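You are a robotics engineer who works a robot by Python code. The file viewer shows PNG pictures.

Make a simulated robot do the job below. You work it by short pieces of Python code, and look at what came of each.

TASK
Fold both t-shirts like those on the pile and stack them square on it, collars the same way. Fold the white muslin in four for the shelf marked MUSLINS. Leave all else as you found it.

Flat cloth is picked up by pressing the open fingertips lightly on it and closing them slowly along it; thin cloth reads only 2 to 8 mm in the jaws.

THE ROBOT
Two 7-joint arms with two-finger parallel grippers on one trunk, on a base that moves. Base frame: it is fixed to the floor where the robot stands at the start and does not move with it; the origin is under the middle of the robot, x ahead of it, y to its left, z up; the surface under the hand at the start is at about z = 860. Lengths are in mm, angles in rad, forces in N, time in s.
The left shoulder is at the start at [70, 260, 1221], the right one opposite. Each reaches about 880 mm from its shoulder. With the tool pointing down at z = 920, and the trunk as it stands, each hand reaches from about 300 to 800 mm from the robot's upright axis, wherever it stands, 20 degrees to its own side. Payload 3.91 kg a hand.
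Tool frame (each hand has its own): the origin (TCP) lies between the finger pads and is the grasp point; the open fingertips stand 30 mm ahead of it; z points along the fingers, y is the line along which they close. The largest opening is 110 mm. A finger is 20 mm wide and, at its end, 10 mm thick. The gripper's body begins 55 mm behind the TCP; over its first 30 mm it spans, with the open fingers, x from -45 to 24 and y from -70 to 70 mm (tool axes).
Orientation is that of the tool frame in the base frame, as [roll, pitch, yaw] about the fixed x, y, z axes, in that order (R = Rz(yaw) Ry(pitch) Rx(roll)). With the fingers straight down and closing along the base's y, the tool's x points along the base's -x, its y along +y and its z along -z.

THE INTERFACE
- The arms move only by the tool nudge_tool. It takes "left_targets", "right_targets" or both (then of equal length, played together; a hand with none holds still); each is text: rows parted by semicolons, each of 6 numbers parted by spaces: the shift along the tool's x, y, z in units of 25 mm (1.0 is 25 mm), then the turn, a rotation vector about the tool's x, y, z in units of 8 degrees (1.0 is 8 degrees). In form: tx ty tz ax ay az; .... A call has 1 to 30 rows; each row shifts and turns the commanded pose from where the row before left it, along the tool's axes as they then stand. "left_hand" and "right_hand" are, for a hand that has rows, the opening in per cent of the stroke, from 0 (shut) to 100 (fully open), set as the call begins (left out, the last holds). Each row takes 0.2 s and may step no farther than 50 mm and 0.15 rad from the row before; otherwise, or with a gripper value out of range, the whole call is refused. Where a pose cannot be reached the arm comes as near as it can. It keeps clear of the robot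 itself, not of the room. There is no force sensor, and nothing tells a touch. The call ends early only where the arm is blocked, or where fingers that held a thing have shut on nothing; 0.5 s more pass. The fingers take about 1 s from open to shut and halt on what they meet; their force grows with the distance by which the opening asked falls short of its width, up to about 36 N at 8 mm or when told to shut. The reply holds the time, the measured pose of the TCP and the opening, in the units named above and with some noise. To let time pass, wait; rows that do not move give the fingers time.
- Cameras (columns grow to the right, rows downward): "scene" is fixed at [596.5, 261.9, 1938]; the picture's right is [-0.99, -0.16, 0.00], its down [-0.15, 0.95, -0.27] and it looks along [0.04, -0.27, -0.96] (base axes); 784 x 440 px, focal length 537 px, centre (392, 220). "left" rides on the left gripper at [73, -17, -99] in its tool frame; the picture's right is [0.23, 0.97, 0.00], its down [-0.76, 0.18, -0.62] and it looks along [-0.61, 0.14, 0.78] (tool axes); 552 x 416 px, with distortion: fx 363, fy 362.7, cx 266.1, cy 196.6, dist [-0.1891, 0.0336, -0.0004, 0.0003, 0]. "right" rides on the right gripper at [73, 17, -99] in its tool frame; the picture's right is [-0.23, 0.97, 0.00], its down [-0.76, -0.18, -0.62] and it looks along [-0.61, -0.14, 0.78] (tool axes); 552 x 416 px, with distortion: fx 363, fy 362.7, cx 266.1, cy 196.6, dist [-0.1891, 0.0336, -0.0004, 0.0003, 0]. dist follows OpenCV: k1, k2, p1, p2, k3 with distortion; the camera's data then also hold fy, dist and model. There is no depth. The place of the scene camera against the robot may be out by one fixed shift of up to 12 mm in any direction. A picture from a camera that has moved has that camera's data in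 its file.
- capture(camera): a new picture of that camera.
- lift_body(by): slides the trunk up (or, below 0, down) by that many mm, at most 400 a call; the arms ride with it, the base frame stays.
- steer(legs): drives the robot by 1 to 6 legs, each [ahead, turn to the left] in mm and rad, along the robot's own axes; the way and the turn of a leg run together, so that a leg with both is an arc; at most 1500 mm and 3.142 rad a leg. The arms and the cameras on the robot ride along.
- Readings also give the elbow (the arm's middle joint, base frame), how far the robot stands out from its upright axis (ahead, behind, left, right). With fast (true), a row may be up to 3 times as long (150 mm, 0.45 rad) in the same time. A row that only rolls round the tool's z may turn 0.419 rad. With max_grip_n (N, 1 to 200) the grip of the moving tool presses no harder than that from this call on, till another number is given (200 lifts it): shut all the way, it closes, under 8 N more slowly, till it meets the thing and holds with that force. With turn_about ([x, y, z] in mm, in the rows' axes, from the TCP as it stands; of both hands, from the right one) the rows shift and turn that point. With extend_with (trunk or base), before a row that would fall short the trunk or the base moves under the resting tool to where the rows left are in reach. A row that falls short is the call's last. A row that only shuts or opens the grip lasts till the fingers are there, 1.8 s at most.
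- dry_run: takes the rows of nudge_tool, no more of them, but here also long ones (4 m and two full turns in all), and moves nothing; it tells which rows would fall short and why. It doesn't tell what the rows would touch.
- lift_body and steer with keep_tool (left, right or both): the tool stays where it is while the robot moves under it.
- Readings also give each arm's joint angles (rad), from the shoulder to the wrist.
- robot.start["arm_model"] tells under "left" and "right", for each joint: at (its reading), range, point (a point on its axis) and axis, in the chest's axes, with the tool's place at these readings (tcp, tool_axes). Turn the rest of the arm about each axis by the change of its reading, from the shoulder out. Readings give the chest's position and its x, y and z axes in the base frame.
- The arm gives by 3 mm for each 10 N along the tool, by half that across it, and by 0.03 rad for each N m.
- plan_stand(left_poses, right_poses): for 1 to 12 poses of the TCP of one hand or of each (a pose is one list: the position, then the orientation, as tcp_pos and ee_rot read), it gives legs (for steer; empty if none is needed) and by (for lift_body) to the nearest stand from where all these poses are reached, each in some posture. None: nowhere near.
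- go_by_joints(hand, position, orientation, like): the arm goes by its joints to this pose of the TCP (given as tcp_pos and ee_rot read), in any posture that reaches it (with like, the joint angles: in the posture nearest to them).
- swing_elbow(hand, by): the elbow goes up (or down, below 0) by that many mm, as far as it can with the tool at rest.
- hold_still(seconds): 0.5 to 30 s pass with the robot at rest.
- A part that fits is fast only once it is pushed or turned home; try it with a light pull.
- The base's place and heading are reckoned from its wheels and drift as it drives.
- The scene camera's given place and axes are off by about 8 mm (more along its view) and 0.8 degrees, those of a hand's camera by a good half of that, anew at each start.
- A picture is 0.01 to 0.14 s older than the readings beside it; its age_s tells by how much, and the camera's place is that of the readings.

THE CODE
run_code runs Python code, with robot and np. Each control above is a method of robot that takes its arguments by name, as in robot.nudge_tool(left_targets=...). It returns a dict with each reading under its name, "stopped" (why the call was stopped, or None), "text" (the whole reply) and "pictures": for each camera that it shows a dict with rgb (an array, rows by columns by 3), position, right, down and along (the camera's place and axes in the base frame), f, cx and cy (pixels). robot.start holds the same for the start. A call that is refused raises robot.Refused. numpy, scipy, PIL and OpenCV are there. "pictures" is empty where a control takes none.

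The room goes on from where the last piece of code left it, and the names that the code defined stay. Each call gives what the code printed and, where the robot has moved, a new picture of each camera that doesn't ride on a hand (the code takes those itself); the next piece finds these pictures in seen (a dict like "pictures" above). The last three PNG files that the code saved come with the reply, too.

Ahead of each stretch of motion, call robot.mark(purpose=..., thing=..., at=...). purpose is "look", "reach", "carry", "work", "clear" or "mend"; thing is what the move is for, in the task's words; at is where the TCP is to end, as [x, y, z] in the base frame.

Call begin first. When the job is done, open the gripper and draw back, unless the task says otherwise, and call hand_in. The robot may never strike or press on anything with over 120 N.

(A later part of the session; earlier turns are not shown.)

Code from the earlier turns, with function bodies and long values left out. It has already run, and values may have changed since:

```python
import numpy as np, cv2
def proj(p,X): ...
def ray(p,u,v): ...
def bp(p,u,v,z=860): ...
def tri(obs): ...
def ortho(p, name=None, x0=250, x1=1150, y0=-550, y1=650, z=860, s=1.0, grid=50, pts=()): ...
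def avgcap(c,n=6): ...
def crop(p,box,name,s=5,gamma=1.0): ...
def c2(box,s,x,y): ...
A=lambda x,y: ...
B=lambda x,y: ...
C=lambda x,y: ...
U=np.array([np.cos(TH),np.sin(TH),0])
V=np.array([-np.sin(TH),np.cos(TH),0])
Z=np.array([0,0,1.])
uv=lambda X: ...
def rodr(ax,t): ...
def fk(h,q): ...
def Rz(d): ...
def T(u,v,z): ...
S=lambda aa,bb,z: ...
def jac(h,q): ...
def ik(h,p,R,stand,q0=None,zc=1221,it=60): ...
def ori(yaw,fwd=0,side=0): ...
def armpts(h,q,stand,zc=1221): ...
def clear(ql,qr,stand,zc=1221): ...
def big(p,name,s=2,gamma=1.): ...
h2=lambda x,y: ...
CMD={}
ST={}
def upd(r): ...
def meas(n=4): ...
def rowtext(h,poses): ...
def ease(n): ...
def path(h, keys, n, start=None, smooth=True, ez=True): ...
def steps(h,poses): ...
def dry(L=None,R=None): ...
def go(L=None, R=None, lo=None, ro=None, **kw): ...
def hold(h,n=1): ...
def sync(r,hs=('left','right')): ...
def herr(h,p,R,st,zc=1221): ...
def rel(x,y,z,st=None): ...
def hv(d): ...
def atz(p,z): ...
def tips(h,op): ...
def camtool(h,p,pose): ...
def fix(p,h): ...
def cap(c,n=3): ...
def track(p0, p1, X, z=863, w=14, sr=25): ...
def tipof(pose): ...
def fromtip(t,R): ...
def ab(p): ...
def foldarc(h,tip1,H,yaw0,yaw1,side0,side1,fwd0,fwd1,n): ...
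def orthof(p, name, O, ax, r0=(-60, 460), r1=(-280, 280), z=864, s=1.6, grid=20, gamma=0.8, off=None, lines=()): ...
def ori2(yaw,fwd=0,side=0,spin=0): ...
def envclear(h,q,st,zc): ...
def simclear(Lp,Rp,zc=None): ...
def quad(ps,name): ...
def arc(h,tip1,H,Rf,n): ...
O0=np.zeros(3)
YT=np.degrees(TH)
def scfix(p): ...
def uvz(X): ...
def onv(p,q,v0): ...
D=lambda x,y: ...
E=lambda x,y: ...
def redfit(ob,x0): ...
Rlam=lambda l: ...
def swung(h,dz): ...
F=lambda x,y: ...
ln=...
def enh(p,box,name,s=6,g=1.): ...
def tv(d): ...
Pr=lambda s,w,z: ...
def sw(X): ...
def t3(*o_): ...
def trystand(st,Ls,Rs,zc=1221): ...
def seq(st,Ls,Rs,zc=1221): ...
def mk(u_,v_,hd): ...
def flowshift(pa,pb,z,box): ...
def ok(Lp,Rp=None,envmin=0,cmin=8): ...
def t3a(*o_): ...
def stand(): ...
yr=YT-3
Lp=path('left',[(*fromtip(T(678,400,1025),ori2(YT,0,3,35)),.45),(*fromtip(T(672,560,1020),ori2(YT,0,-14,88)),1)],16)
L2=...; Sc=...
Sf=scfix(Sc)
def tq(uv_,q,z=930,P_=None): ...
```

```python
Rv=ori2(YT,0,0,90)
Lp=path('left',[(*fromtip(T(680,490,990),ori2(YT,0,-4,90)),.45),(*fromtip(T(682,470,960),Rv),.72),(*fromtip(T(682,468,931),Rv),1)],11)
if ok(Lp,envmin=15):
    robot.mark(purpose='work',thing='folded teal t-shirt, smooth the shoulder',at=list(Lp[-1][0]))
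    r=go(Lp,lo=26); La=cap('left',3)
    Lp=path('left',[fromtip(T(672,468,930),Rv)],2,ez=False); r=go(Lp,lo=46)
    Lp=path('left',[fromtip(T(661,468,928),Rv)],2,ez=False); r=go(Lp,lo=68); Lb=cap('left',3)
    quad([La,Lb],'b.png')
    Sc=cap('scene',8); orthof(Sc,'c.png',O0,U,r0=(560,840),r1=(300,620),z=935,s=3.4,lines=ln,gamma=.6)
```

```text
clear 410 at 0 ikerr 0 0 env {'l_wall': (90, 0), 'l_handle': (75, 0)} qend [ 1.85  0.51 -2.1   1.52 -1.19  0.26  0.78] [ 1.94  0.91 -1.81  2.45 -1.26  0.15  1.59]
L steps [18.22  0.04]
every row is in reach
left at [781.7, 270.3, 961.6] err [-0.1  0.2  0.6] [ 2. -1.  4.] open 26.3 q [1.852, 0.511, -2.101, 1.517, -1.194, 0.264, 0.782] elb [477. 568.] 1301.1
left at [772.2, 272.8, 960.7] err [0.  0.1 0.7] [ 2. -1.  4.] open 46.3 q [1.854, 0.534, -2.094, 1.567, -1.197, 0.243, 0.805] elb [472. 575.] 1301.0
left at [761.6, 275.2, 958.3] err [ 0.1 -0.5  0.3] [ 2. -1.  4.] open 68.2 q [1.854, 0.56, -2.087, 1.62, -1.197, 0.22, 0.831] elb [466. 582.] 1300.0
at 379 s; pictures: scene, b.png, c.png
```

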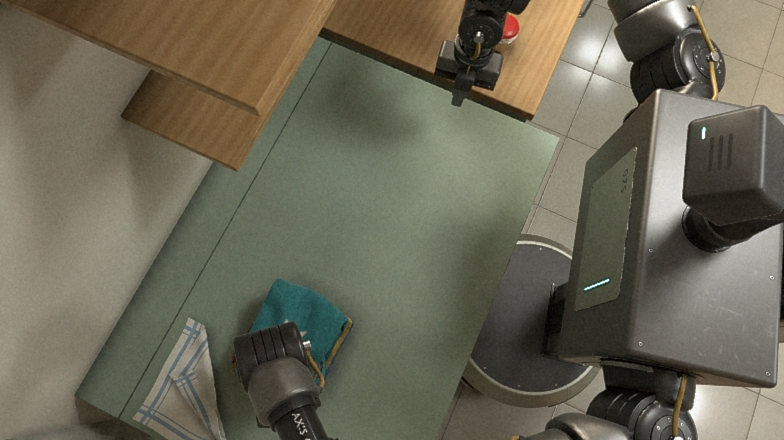

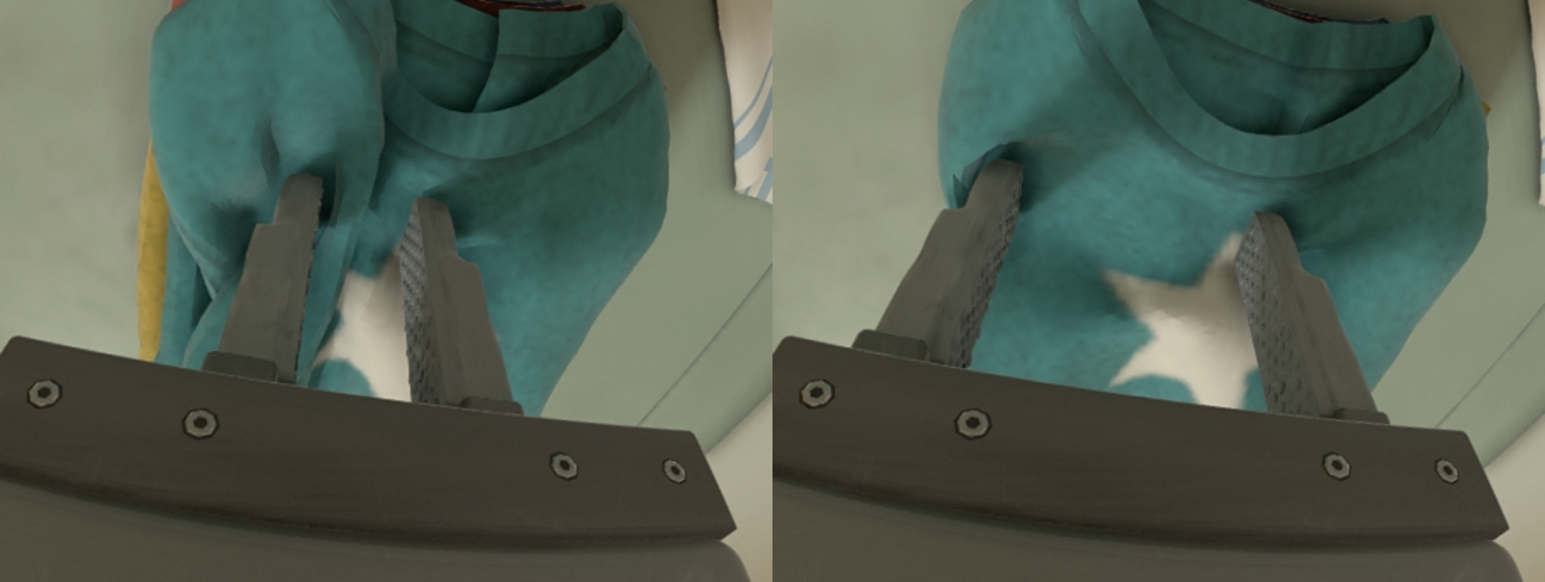

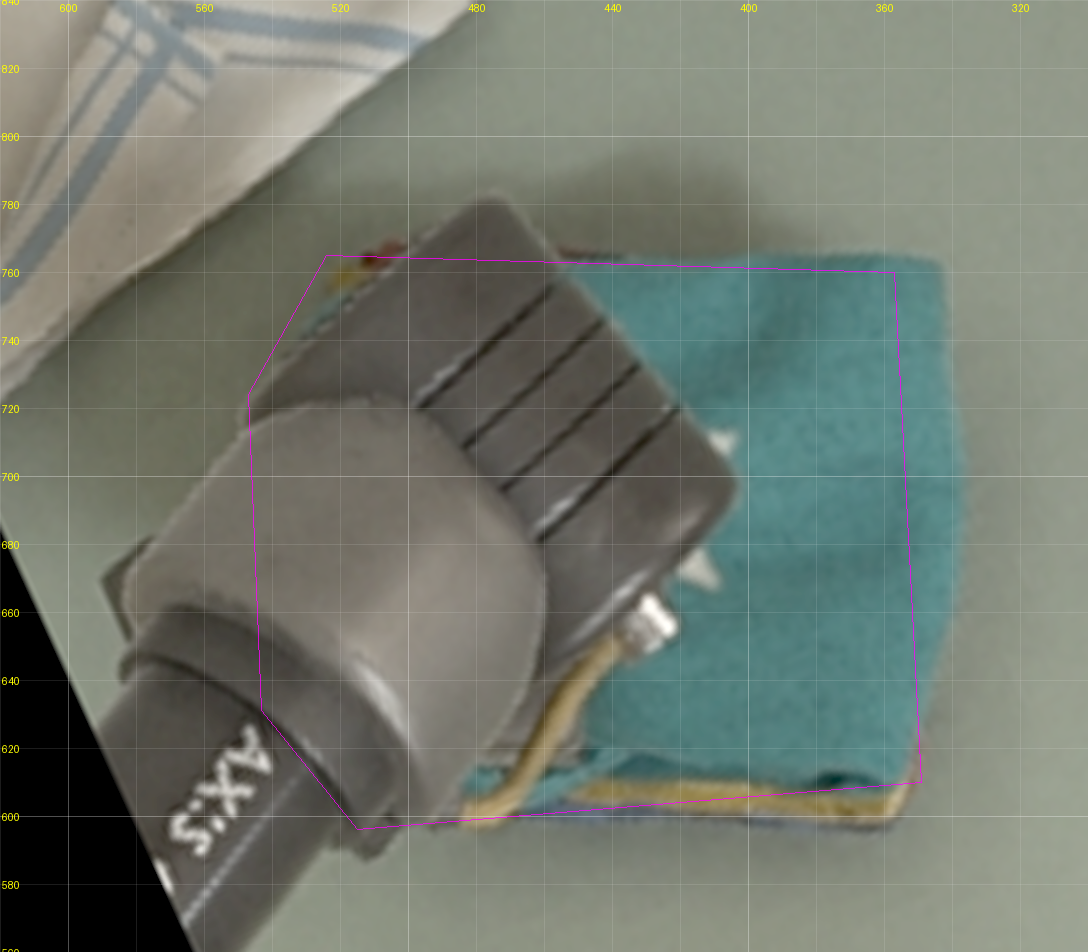

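```python
Lp=path('left',[(*fromtip(T(661,468,968),Rv),.18),(*fromtip(T(700,490,1015),ori2(YT+5,6,0,62)),.48),(*fromtip(T(835,570,975),ori2(YT+18,26,0,0)),1)],17)
if ok(Lp,envmin=15):
    robot.mark(purpose='reach',thing='white muslin',at=list(Lp[-1][0]))
    r=go(Lp)
    L2=cap('left',8); big(L2,'b.png',2,1.)
    Sc=cap('scene',8); orthof(Sc,'c.png',O0,U,r0=(560,840),r1=(300,620),z=940,s=3.4,lines=ln,gamma=.6)
    orthof(Sc,'a.png',O0,U,r0=(660,960),r1=(440,740),z=866,s=3.2,gamma=1)
```

```text
clear 410 at 0 ikerr 0 0 env {'l_handle': (72, 16)} qend [ 1.9   0.45 -2.35  1.16 -0.78  0.17 -0.64] [ 1.95  0.91 -1.81  2.45 -1.26  0.15  1.59]
L steps [20.15  0.13]
every row is in reach
left at [942.9, 327.1, 1002.4] err [-0.3 -0.1  0.4] [ 3. -2.  3.] open 68.3 q [1.843, 0.485, -2.171, 1.129, -0.913, 0.087, -0.742] elb [484. 561.] 1297.0
at 383 s; pictures: scene, b.png, c.png, a.png
```

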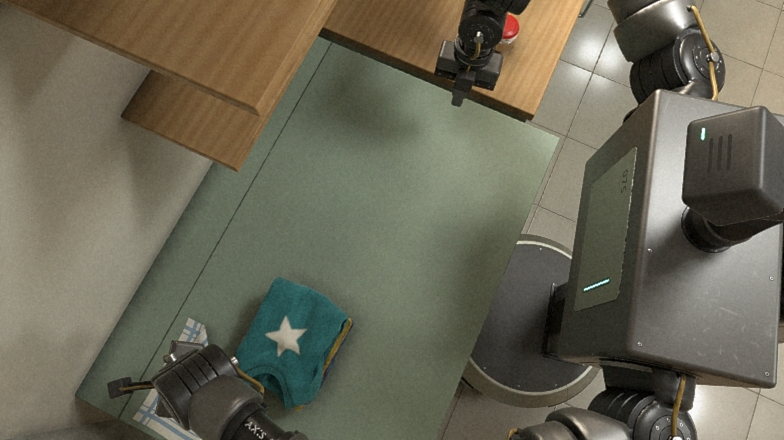

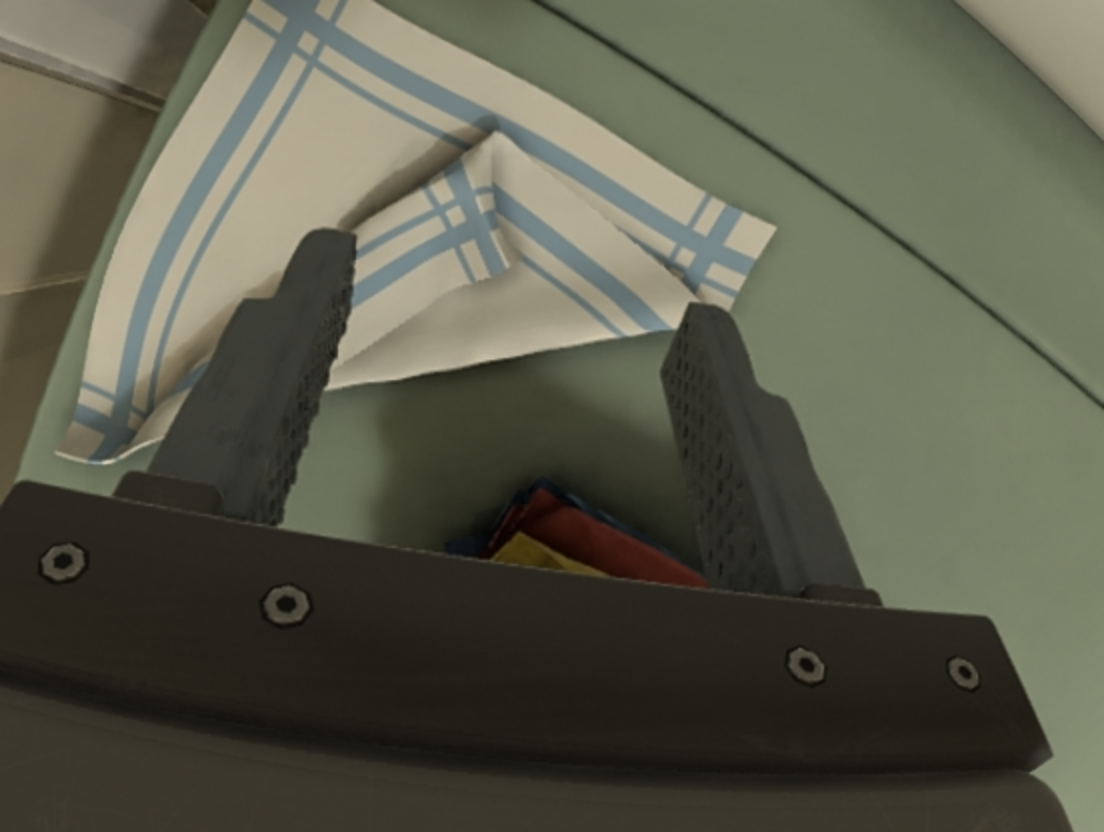

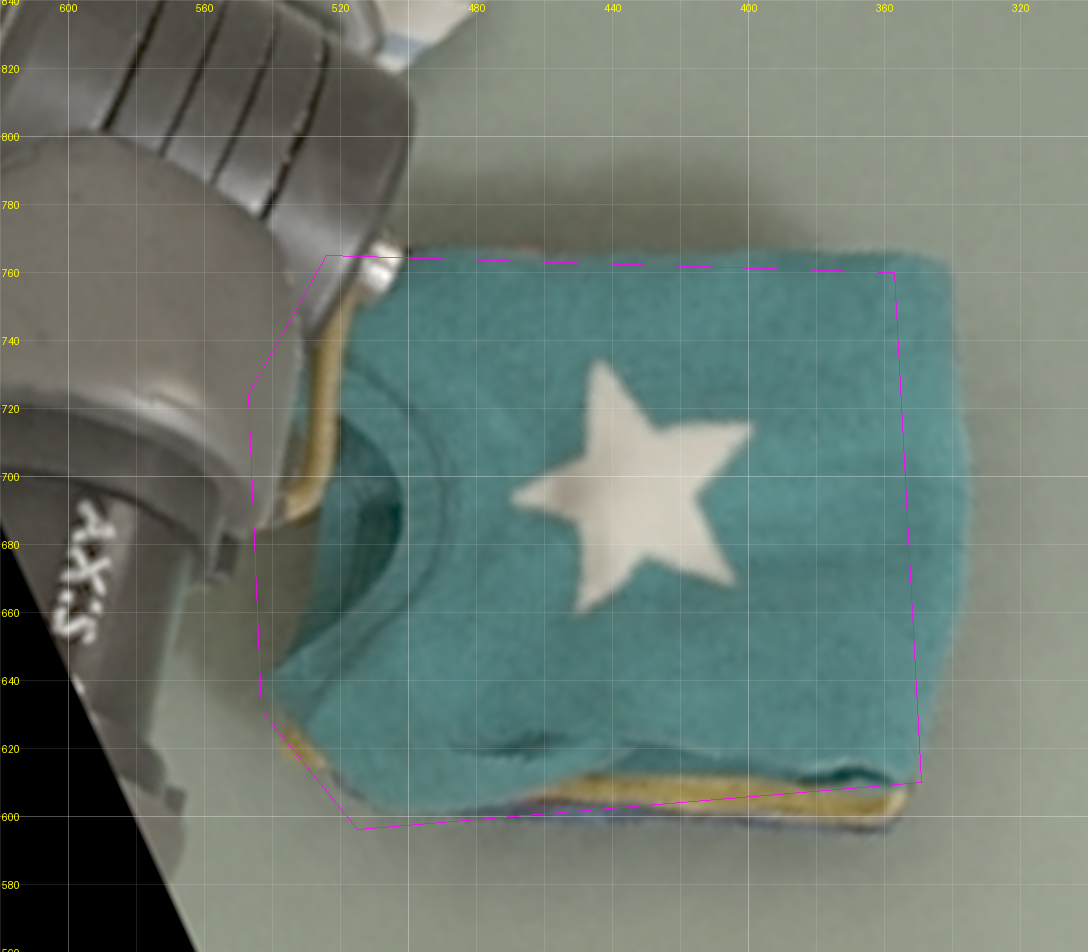

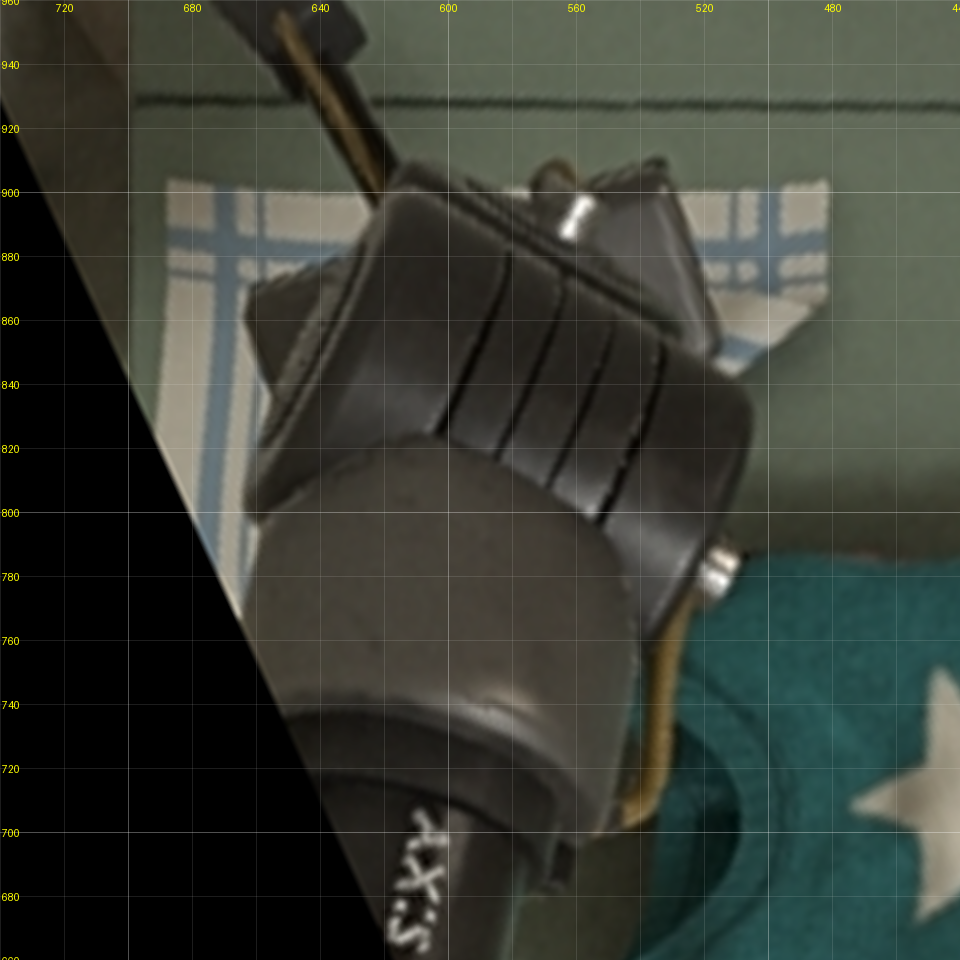

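```python
crop(L2,(150,40,400,210),'b.png',5,1.)
orthof(L2,'a.png',O0,U,r0=(660,960),r1=(440,740),z=864,s=3.2,gamma=1)
```

```text
at 383 s; pictures: b.png, a.png
```

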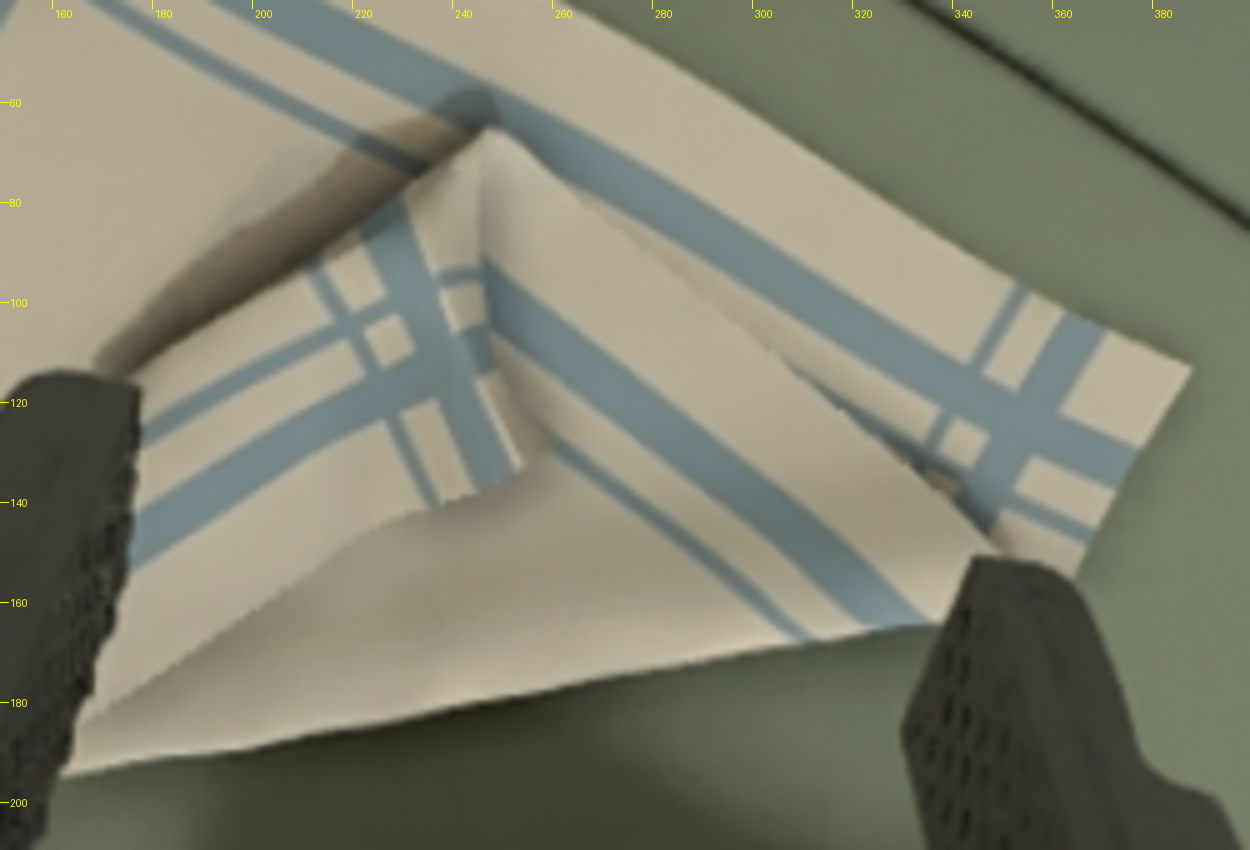

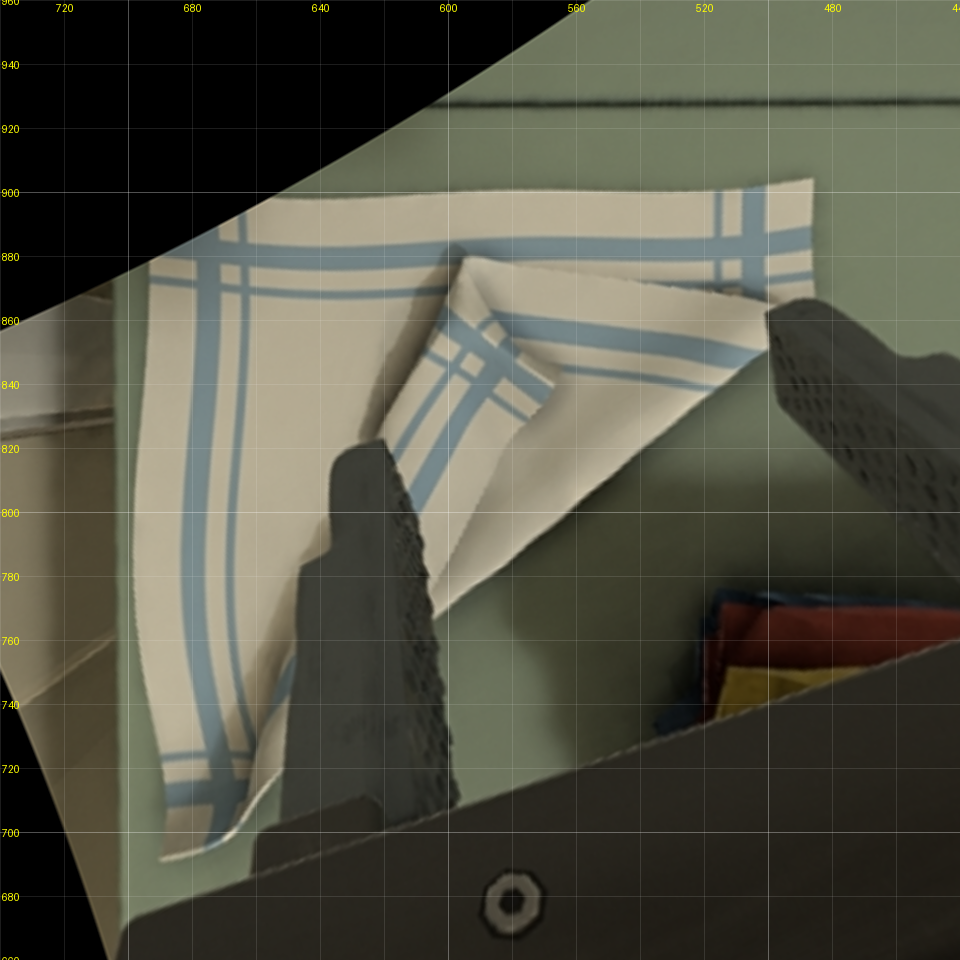

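```python
st=stand()
for fw in (15,18,21,24,27):
    print(fw,[round(ik('left',*fromtip(T(894,499,864),ori(YT+yw,fw,3)),st,ST['left_joint angles'],it=200)[1]) for yw in (0,8,15)])
print([ (q,(np.array([U,V,Z])@bp(L2,*h2(*q),861.5)).round(1)) for q in [(776,227),(735,300),(710,195)]])
Rm=ori(YT+5,24,3)
Lp=path('left',[(*fromtip(T(885,510,915),Rm),.7),(*fromtip(T(895,499,880),Rm),1)],8)
if ok(Lp,envmin=15):
    robot.mark(purpose='reach',thing='white muslin',at=list(Lp[-1][0]))
    r=go(Lp,lo=34)
    L3=cap('left',6); big(L3,'b.png',2,1.)
    orthof(L3,'a.png',O0,U,r0=(820,940),r1=(440,580),z=861.5,s=6,gamma=1)
```

```text
15 [13, 16, 20]
18 [1, 3, 6]
21 [0, 0, 0]
24 [0, 0, 0]
27 [0, 0, 0]
[((776, 227), array([904.7, 485. , 861.5])), ((735, 300), array([872.3, 484.3, 861.5])), ((710, 195), array([900.9, 514.3, 861.5]))]
clear 410 at 0 ikerr 0 0 env {'l_handle': (80, 0), 'l_back': (90, 7)} qend [ 1.6   0.18 -2.27  0.67 -0.77  0.28 -0.94] [ 1.95  0.91 -1.81  2.45 -1.26  0.15  1.59]
L steps [21.43  0.05]
every row is in reach
left at [983.2, 244.6, 907.4] err [0.1 0.5 0. ] [3. 1. 3.] open 34.4 q [1.6, 0.182, -2.253, 0.663, -0.78, 0.269, -0.946] elb [544. 462.] 1212.0
at 385 s; pictures: scene, b.png, a.png
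```

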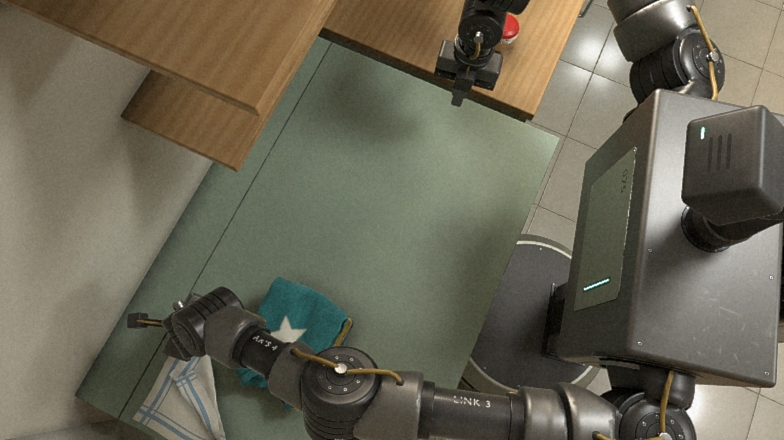

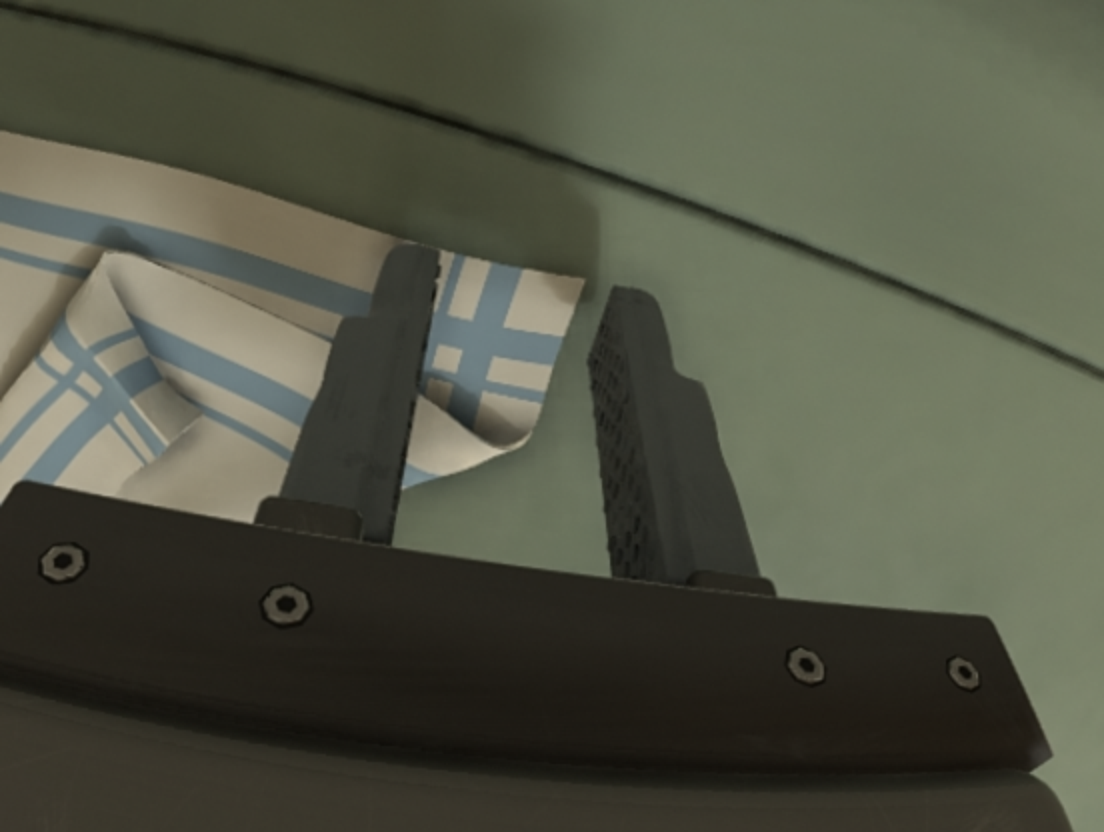

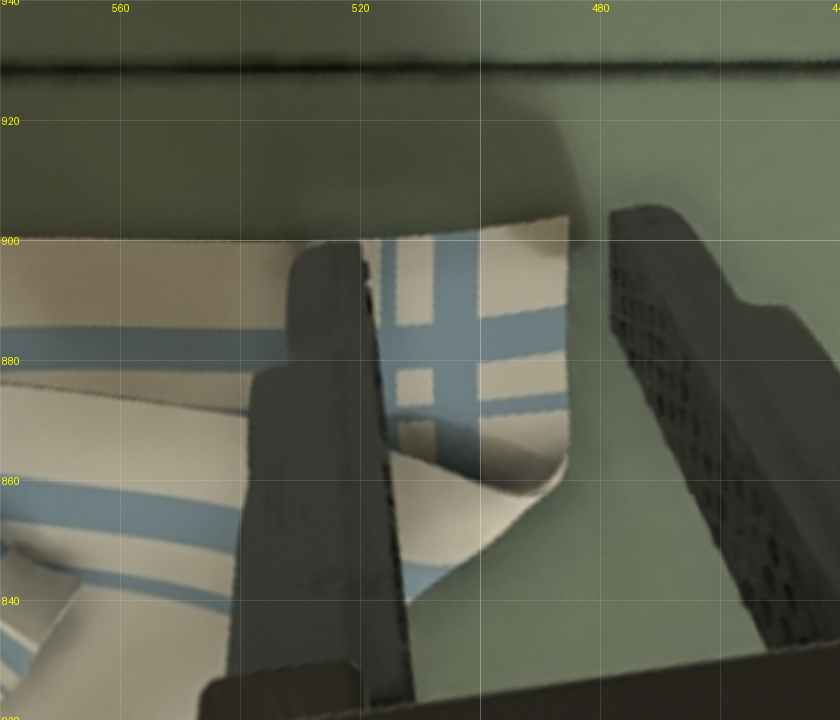

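```python
Rm=ori(YT+3,21,1)
Lp=path('left',[fromtip(T(897,499,862.3),Rm)],4)
if ok(Lp,envmin=15):
    robot.mark(purpose='work',thing='white muslin, pinch a corner',at=list(Lp[-1][0]))
    r=go(Lp); La=cap('left',3)
    e=np.array(r['left_tcp_pos'])-CMD['left'][0]
    if .5<e[2]<3.5:
        r=go(hold('left',10),lo=0,max_grip_n=7)
    Lb=cap('left',3); quad([La,Lb],'b.png')
```

```text
clear 410 at 0 ikerr 0 0 env {'l_back': (80, 3)} qend [ 1.52  0.09 -2.36  0.41 -0.74  0.51 -1.  ] [ 1.95  0.91 -1.81  2.45 -1.26  0.15  1.59]
L steps [5.26 0.02]
every row is in reach
left at [986.7, 245.0, 893.2] err [0.  0.3 2.9] [ 6. -2. -1.] open 34.3 q [1.513, 0.082, -2.344, 0.374, -0.766, 0.513, -1.042] elb [552. 427.] 1178.0
left at [987.0, 245.0, 893.5] err [0.3 0.3 3.2] [ 5. -7. -1.] open 2.6 q [1.517, 0.087, -2.328, 0.384, -0.771, 0.496, -1.049] elb [552. 429.] 1179.0
at 391 s; pictures: scene, b.png
```

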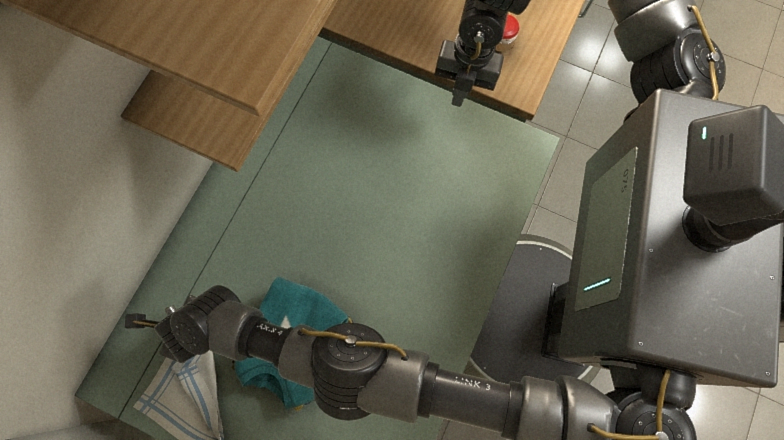

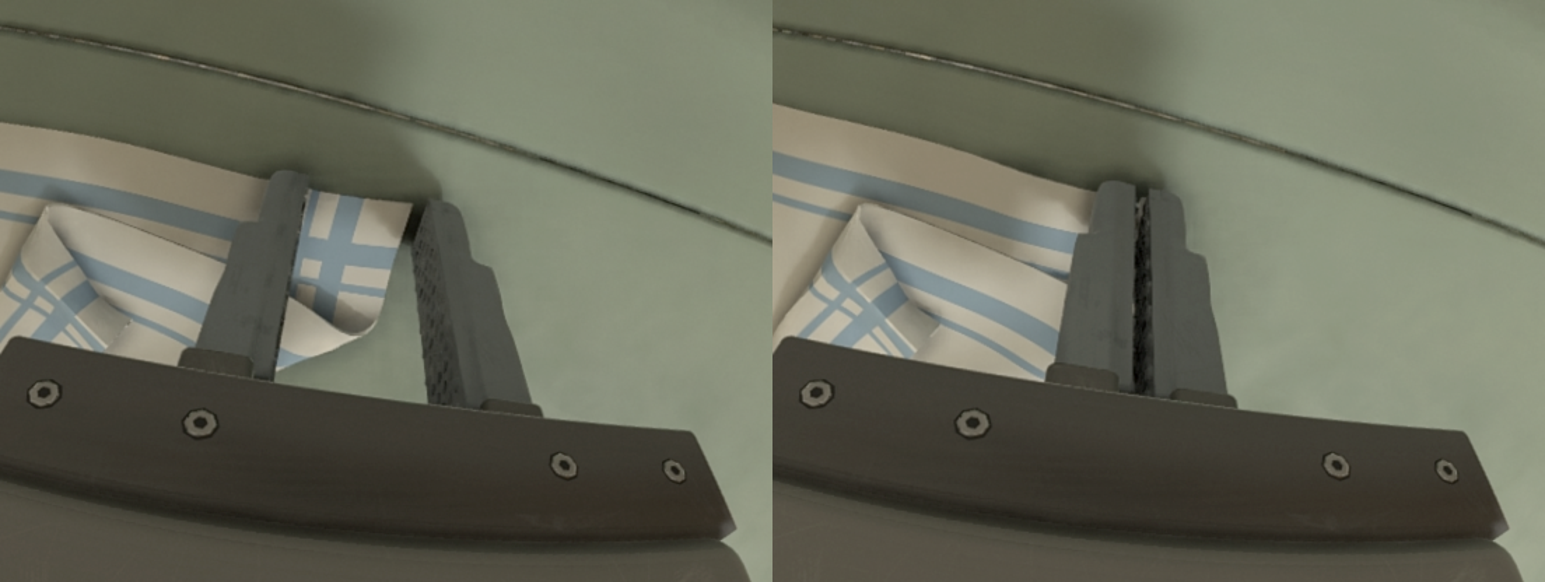

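```python
Lp=path('left',[(*fromtip(T(880,515,970),ori(YT+5,23,0)),4),(*fromtip(T(840,530,1140),ori(YT+8,30,0)),10),(*fromtip(T(760,470,1262),ori(YT+8,36,0)),16),(*fromtip(T(630,320,1268),ori2(YT,28,-6,14)),23),(*fromtip(T(545,160,1200),ori2(YT-8,12,-10,40)),30)],30)
if ok(Lp,envmin=15):
    robot.mark(purpose='carry',thing='white muslin',at=list(Lp[-1][0]))
    r=go(Lp,lo=0,max_grip_n=20)
    La=cap('left',3); Ra=cap('right',3); quad([La,Ra],'b.png')
    Sc=cap('scene',4); big(Sc,'a.png',2,.9)
```

```text
clear 221 at 29 ikerr 0 0 env {'l_back': (82, 0)} qend [ 2.29  0.25 -1.47  2.08 -1.23  0.52  0.79] [ 1.95  0.91 -1.81  2.45 -1.26  0.15  1.59]
L steps [37.78  0.07]
every row is in reach
left at [564.6, 15.8, 1228.2] err [ 0.2 -0.9 -0.7] [ 2. -5.  1.] open 2.5 q [2.384, 0.253, -1.593, 2.087, -1.089, 0.539, 0.82] elb [424. 457.] 1492.0
at 399 s; pictures: scene, b.png, a.png
```

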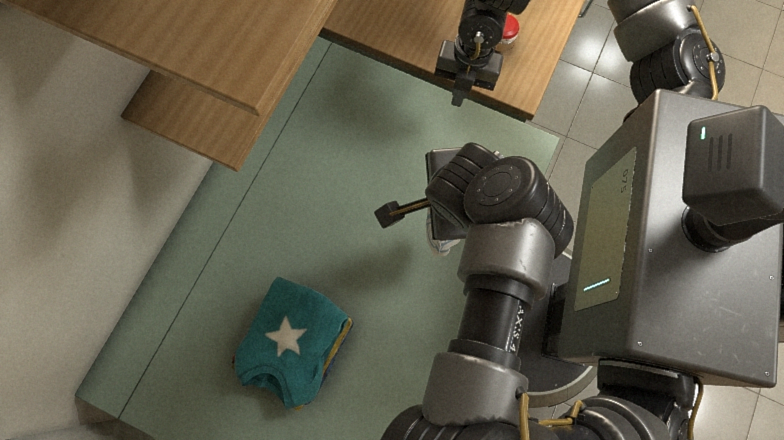

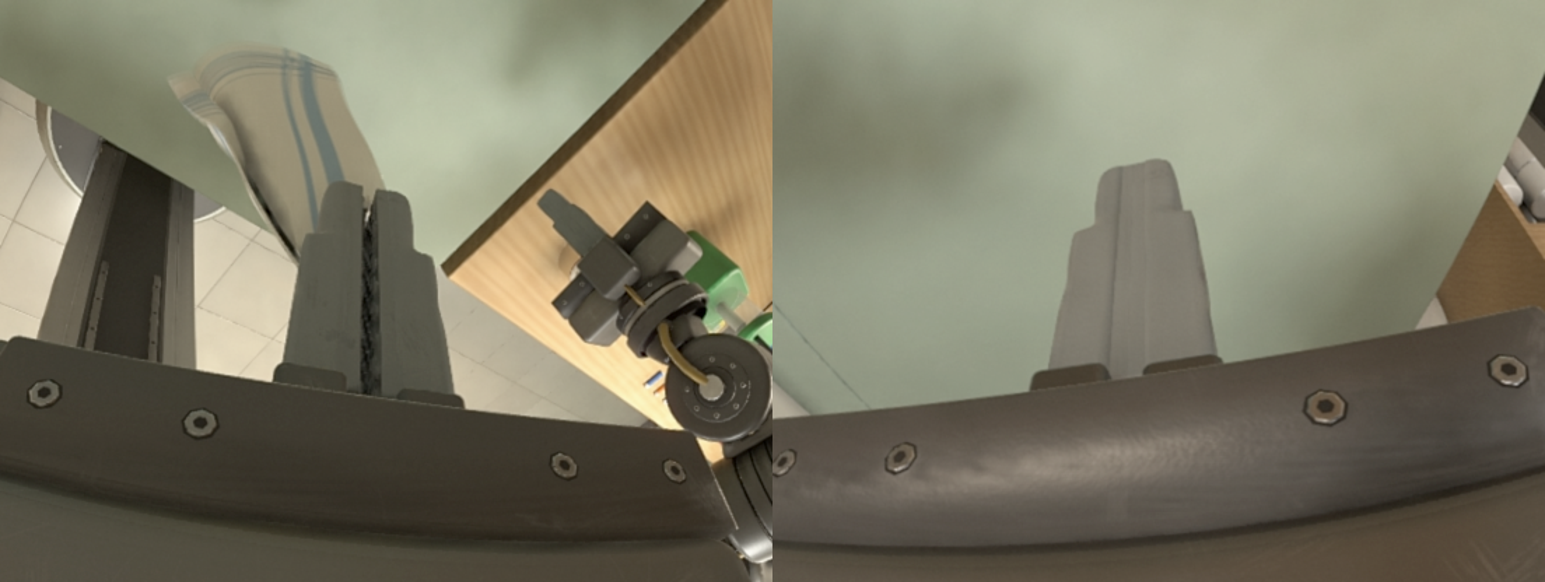

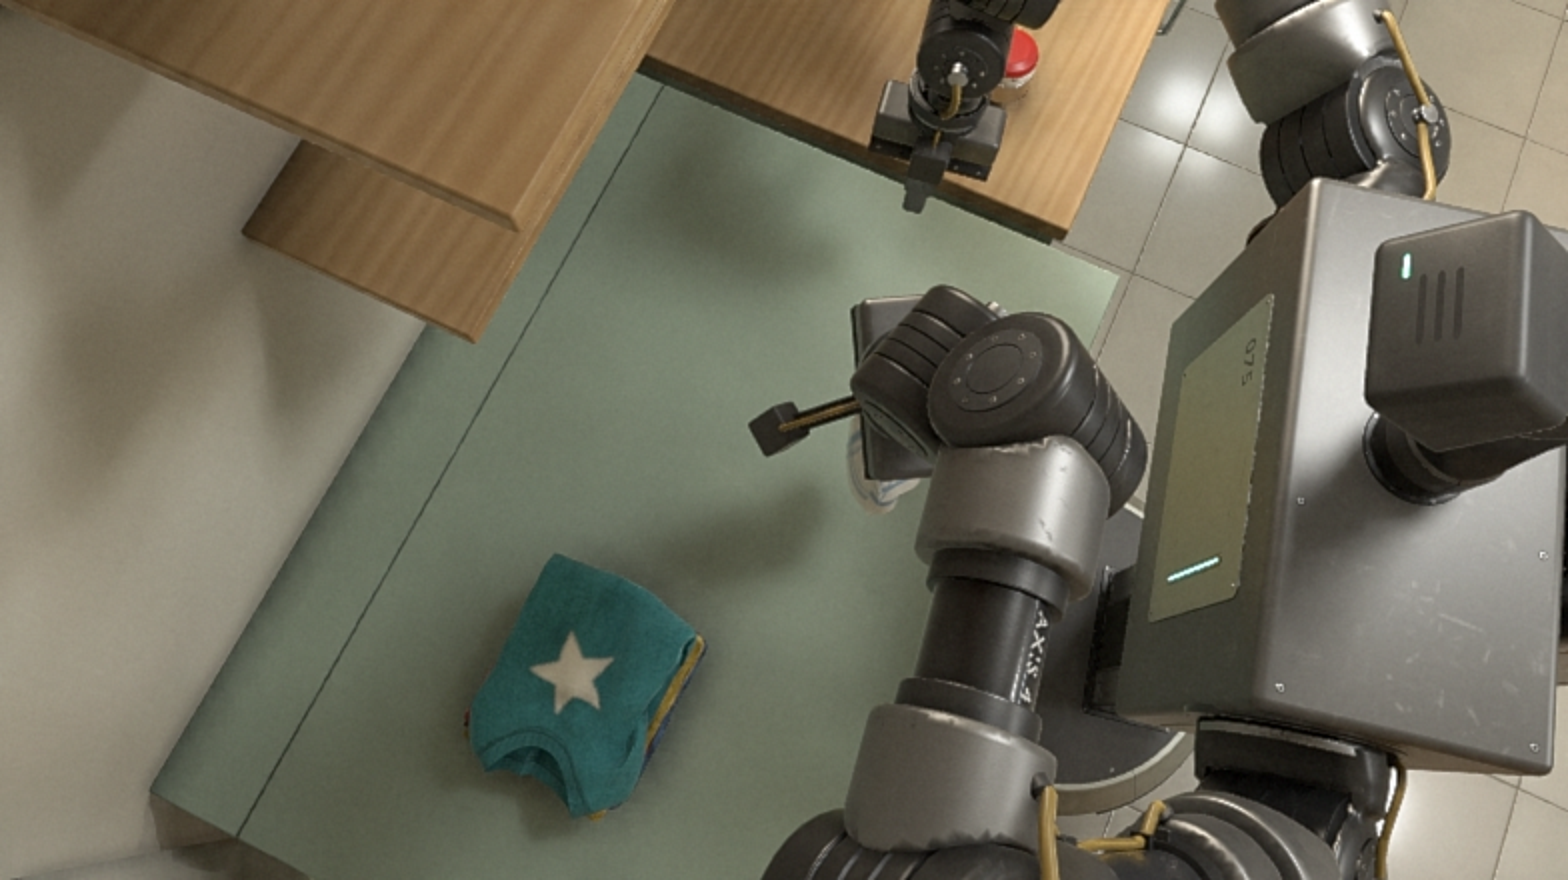

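```python
La=cap('left',2); Lb=cap('left',6); crop(Lb,(90,0,310,230),'b.png',4,.8)
Sc=cap('scene',4); crop(Sc,(400,190,490,280),'a.png',8,.8)
for q in [(120,60),(235,50),(212,185),(160,35)]: print(q,[uvz(bp(Lb,*q,z)) for z in (930,1000,1050,1100)])
print(uvz(Lb['position']))
```

```text
(120, 60) [array([467., 196., 930.]), array([ 488.,  204., 1000.]), array([ 502.,  210., 1050.]), array([ 516.,  215., 1100.])]
(235, 50) [array([551., 104., 930.]), array([ 556.,  128., 1000.]), array([ 560.,  146., 1050.]), array([ 564.,  163., 1100.])]
(212, 185) [array([394.,   9., 930.]), array([ 427.,   50., 1000.]), array([ 451.,   79., 1050.]), array([ 475.,  108., 1100.])]
(160, 35) [array([514., 178., 930.]), array([ 526.,  189., 1000.]), array([ 534.,  197., 1050.]), array([ 543.,  205., 1100.])]
[ 582.  240. 1327.]
at 399 s; pictures: b.png, a.png
```

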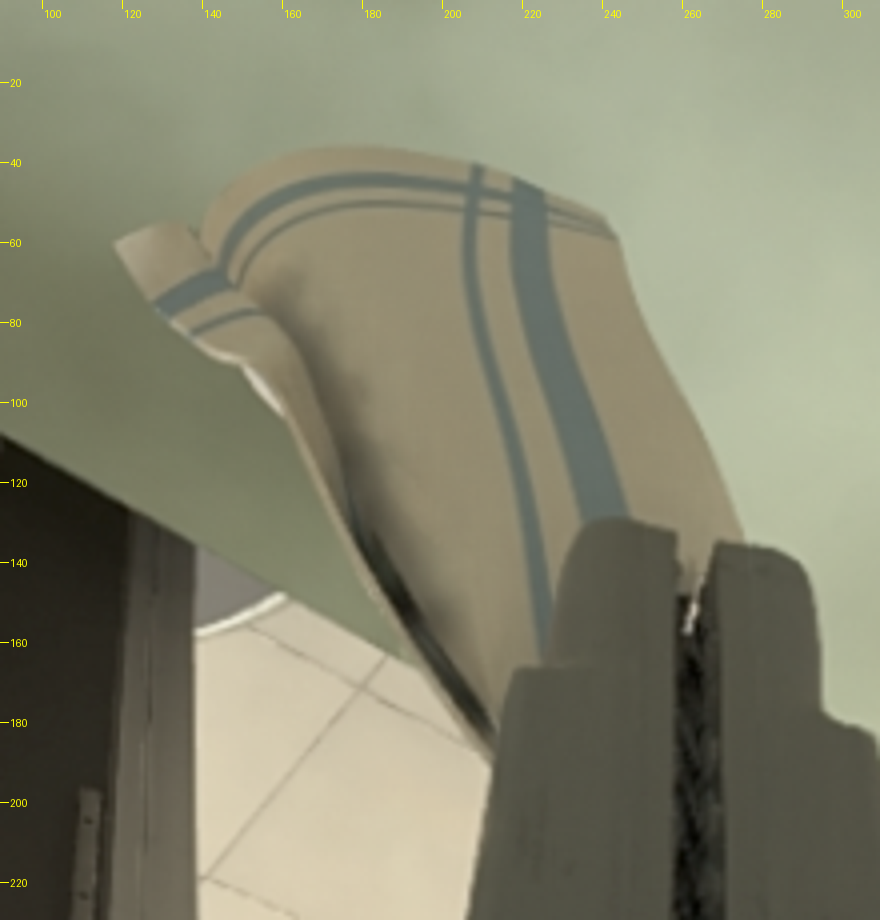

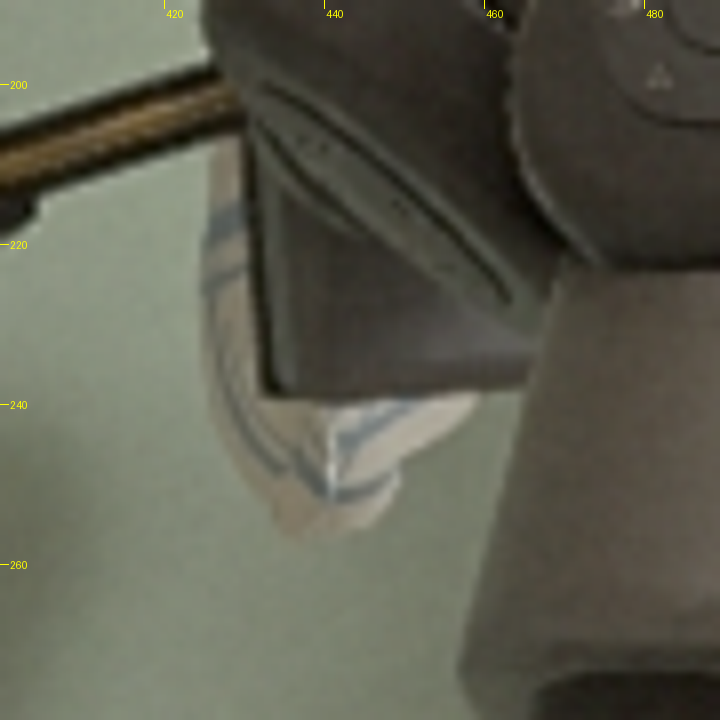

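```python
Lp=path('left',[fromtip(T(630,222,1185),ori2(YT,14,-10,88))],12)
Rp=path('right',[fromtip(T(632,-40,1030),ori2(YT,0,42,-90))],12)
if ok(Lp,Rp,envmin=15):
    robot.mark(purpose='reach',thing='white muslin, second corner',at=list(Rp[-1][0]))
    r=go(Lp,Rp,ro=56)
    La=cap('left',3); Ra=cap('right',3); Ra=cap('right',3); big(Ra,'b.png',2,.8); La=cap('left',3); big(La,'a.png',2,.8)
    Sc=cap('scene',4); crop(Sc,(300,100,500,300),'c.png',5,.8)
```

```text
clear 228 at 0 ikerr 0 0 env {} qend [ 2.28  0.32 -1.7   1.91 -1.19  0.45  1.45] [ 1.78  1.15 -1.71  2.32 -0.81  0.2   1.48]
L steps [11.03  0.1 ]
R steps [7.39 0.06]
every row is in reach
left at [661.3, 53.8, 1213.4] err [ 0.5  0.2 -0.3] [-1. -1.  0.] open 2.5 q [2.281, 0.323, -1.696, 1.909, -1.197, 0.45, 1.452] elb [441. 488.] 1458.0
right at [592.9, -225.6, 1052.1] err [-0.5  0.1 -0.2] [-4. -4. -1.] open 56.2 q [1.787, 1.154, -1.726, 2.321, -0.812, 0.195, 1.482] elb [ 539. -458.] 1255.0
at 404 s; pictures: scene, b.png, a.png, c.png
```

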